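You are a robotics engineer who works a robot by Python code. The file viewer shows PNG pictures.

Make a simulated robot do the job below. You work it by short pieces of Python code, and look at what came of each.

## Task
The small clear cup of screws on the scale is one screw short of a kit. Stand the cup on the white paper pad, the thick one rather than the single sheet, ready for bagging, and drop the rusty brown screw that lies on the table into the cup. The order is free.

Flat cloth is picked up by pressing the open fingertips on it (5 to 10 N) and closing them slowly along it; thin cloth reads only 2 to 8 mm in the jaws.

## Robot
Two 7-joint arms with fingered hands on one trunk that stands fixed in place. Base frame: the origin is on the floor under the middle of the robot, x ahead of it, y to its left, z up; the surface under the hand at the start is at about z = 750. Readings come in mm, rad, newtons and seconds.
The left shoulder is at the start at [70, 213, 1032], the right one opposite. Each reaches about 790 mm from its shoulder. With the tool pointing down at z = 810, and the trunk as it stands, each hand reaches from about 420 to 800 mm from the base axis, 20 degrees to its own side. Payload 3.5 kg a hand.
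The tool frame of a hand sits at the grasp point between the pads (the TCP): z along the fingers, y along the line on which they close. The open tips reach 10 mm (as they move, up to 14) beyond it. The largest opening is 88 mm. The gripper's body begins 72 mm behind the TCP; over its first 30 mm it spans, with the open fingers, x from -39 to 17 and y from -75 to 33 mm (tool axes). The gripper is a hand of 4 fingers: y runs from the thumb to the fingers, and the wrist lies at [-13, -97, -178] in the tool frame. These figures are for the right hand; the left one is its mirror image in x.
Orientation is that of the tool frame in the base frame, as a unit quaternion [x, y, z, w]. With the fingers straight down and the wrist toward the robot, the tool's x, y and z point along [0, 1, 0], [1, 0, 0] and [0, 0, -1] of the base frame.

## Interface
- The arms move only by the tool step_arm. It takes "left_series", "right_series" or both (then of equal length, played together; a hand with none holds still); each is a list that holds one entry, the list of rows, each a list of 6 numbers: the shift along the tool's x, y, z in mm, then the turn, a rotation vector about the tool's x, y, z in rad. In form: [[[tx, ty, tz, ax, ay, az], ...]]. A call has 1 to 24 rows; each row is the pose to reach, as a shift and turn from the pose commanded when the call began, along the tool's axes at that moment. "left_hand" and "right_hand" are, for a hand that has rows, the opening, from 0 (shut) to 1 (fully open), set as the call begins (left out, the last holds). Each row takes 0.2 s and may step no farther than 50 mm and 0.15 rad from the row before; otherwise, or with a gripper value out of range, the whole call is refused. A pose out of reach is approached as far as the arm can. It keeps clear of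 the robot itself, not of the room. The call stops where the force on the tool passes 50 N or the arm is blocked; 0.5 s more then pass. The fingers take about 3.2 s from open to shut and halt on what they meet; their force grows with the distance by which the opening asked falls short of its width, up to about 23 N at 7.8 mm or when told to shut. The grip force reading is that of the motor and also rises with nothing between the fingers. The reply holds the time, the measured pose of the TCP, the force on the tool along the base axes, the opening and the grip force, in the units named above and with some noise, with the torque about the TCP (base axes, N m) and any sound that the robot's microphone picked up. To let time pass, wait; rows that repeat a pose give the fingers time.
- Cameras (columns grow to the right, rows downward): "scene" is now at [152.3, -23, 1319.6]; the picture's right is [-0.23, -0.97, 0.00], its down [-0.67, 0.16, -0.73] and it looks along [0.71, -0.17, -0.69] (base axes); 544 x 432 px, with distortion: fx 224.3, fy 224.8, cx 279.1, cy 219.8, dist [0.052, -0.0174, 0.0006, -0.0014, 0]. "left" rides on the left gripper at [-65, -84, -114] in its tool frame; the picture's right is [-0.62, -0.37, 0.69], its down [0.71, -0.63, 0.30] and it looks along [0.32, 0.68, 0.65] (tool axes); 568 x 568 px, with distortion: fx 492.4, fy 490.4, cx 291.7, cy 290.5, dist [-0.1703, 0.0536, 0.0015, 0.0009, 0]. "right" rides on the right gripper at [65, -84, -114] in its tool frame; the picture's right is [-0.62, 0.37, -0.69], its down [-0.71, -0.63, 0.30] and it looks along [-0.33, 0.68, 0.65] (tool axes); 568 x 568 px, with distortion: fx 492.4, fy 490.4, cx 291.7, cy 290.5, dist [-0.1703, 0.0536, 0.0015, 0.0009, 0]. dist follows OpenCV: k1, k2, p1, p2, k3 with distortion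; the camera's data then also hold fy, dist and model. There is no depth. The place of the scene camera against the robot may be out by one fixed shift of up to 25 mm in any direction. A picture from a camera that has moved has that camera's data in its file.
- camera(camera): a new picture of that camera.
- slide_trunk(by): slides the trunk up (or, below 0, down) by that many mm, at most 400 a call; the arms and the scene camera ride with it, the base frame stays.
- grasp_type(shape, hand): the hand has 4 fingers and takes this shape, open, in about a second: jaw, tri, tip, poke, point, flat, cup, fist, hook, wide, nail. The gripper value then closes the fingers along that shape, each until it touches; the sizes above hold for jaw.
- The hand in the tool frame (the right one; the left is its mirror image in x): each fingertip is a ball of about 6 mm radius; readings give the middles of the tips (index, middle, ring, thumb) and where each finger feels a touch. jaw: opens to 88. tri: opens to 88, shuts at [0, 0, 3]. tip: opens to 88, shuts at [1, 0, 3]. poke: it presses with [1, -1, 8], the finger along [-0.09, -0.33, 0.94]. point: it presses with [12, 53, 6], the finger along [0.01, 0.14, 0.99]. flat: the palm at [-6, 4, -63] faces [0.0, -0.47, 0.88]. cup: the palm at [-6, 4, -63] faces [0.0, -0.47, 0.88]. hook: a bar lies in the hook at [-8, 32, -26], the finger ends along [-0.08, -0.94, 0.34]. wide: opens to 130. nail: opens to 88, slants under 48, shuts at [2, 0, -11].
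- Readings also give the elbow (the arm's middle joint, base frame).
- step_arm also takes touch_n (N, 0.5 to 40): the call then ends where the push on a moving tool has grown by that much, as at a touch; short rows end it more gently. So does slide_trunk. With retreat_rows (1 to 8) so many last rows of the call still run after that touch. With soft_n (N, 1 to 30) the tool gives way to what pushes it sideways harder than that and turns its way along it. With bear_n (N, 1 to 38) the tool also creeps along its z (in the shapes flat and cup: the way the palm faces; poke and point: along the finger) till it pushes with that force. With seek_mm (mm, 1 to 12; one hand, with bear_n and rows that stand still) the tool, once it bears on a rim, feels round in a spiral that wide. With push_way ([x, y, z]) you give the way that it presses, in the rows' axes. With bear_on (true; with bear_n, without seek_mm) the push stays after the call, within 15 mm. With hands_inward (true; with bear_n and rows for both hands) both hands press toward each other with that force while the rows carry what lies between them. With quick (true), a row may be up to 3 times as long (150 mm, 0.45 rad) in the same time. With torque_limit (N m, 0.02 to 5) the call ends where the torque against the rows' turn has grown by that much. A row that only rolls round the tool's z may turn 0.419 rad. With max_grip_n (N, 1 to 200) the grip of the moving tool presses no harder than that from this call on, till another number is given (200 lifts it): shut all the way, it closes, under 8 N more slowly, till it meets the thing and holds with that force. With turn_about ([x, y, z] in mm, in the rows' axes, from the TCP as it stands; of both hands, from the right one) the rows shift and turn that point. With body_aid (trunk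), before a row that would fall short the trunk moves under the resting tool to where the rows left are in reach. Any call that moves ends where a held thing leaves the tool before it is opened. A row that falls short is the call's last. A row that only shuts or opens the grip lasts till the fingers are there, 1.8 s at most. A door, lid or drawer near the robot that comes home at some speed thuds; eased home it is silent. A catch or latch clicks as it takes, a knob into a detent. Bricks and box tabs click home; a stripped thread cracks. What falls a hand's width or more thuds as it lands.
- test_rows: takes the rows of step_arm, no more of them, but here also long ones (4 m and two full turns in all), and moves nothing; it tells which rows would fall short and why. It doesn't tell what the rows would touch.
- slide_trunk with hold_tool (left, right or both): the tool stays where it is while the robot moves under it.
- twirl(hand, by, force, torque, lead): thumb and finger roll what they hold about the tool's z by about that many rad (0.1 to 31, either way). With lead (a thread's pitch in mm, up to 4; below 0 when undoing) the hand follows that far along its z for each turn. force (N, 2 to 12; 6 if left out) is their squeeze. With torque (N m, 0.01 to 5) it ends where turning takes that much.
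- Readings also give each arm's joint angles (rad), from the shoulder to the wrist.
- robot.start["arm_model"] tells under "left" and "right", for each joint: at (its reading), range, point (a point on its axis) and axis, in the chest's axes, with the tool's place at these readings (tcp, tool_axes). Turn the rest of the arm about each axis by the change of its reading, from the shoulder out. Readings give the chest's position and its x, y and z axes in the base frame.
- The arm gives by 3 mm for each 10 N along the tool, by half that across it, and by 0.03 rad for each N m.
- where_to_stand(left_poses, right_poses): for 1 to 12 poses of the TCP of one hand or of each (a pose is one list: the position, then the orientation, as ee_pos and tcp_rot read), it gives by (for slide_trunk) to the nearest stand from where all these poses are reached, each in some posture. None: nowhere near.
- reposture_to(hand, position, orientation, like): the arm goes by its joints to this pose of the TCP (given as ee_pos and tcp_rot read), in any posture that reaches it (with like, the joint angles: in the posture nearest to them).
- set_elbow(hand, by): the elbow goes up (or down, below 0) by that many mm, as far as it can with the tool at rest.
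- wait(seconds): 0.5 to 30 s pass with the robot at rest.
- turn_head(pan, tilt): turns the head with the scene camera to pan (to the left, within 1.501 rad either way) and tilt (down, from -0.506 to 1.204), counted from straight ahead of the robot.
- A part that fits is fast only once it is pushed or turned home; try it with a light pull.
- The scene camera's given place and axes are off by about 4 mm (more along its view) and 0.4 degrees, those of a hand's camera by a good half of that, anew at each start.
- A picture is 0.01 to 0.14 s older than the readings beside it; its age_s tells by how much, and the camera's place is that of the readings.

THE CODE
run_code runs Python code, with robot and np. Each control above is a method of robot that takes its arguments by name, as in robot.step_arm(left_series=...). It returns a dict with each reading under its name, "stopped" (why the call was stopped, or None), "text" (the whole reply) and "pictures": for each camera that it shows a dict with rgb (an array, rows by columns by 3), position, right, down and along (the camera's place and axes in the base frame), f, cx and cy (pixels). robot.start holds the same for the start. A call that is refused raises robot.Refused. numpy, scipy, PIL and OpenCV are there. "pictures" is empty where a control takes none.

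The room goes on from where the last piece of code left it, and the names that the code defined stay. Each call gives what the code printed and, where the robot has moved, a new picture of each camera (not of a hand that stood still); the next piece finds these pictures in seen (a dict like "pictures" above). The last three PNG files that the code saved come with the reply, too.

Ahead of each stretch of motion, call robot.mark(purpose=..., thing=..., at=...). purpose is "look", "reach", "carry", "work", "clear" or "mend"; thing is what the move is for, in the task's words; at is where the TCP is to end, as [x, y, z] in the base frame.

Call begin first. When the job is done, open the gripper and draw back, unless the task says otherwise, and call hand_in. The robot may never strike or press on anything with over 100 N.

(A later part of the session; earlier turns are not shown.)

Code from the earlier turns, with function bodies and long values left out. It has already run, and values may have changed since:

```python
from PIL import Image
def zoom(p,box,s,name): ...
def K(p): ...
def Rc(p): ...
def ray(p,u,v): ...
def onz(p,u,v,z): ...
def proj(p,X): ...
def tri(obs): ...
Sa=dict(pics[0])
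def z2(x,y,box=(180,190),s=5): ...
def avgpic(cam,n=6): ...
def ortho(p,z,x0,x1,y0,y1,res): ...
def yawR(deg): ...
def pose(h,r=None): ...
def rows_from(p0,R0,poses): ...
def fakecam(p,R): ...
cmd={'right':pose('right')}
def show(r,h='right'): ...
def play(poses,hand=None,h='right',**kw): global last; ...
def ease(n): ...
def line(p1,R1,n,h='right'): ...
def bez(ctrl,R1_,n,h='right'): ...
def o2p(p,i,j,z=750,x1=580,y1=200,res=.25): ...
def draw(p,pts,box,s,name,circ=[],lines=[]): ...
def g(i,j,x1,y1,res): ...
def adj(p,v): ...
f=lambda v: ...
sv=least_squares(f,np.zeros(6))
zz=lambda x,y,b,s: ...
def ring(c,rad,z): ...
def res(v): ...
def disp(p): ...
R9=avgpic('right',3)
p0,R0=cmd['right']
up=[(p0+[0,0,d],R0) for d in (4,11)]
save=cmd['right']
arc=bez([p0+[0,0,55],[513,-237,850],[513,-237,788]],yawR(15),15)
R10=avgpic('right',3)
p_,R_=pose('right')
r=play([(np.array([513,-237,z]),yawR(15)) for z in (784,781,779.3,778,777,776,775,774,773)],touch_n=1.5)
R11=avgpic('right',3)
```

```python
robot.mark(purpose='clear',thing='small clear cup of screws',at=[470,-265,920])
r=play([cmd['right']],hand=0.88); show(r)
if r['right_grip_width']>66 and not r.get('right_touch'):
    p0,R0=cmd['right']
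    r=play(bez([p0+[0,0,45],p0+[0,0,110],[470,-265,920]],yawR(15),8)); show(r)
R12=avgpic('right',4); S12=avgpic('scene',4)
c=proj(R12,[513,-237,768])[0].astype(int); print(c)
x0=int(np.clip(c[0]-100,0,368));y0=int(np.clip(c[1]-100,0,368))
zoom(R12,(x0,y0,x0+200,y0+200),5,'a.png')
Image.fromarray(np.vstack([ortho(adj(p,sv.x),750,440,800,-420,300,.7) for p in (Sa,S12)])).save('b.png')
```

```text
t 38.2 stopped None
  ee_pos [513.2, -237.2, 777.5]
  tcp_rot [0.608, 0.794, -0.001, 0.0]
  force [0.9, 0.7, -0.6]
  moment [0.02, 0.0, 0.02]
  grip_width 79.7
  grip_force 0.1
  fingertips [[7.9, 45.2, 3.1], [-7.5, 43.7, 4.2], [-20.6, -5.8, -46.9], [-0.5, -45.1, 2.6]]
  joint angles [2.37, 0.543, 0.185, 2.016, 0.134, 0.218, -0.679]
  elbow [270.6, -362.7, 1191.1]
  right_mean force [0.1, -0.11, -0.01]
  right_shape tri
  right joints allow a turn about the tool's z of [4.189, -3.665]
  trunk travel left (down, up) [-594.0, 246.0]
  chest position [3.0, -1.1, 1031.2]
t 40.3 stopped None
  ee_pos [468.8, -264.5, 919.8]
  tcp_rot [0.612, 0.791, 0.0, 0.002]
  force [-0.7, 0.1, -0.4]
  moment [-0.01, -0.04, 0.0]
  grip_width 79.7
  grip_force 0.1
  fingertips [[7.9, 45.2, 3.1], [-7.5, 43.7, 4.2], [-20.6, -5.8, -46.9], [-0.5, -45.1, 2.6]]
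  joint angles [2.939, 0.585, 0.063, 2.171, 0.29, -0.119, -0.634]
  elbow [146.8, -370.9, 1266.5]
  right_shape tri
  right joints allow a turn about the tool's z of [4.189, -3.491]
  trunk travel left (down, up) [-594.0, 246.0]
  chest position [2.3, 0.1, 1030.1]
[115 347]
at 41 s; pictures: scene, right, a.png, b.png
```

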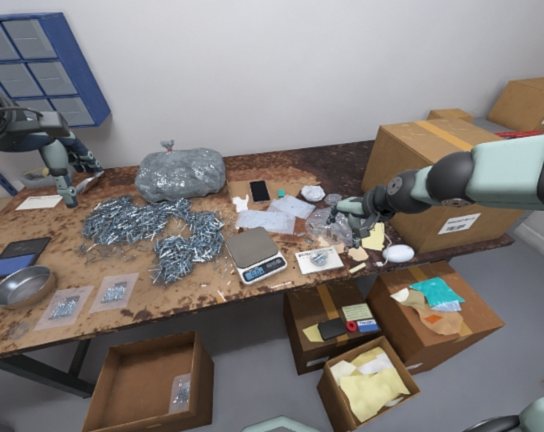

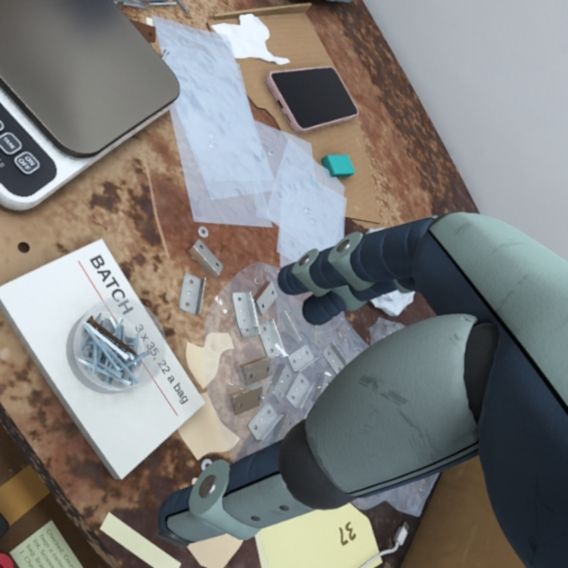

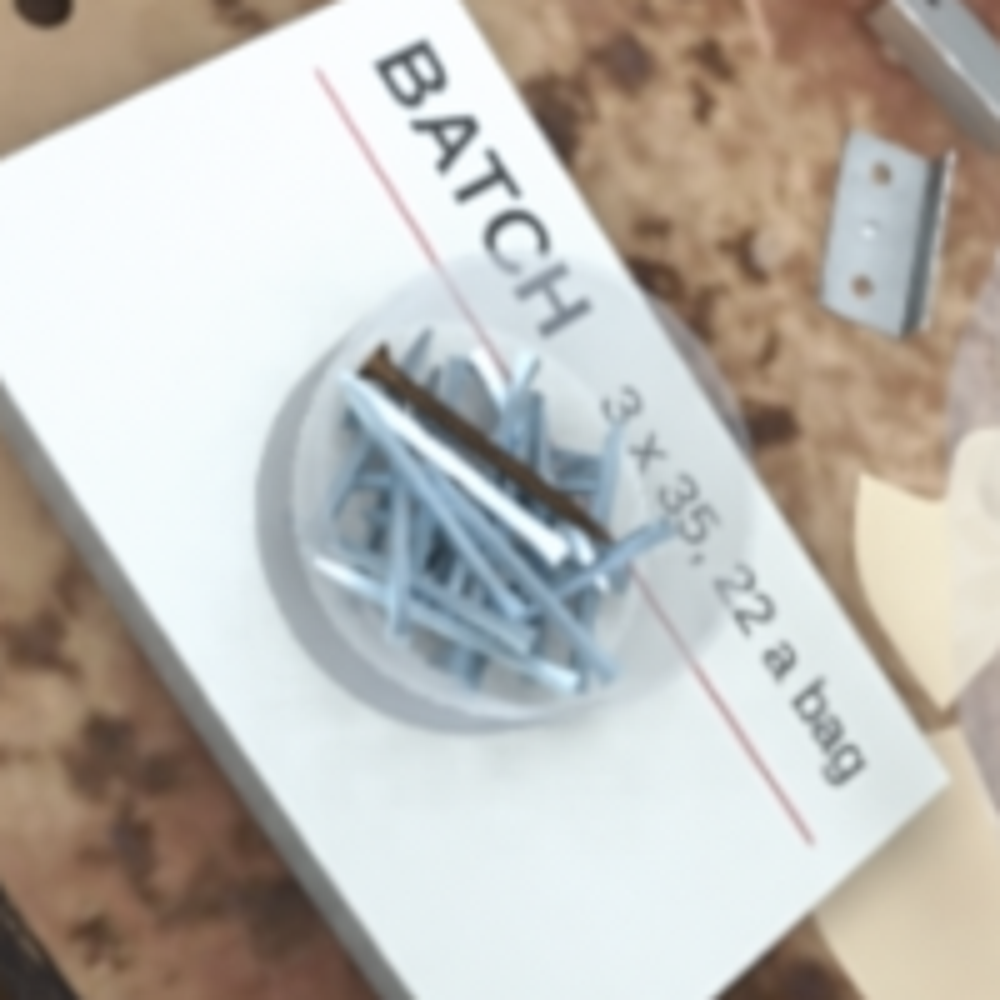

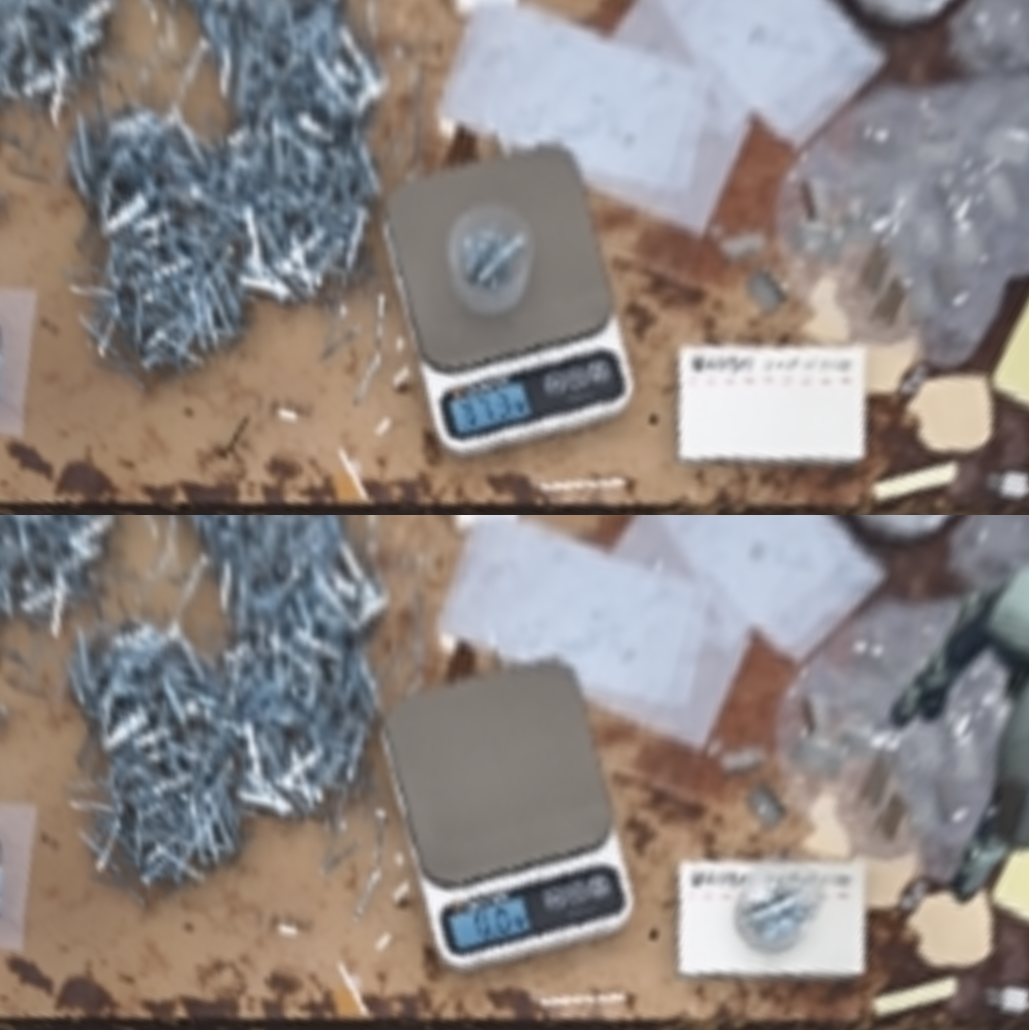

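Request:
hand_in()

```text
Handed in.
```

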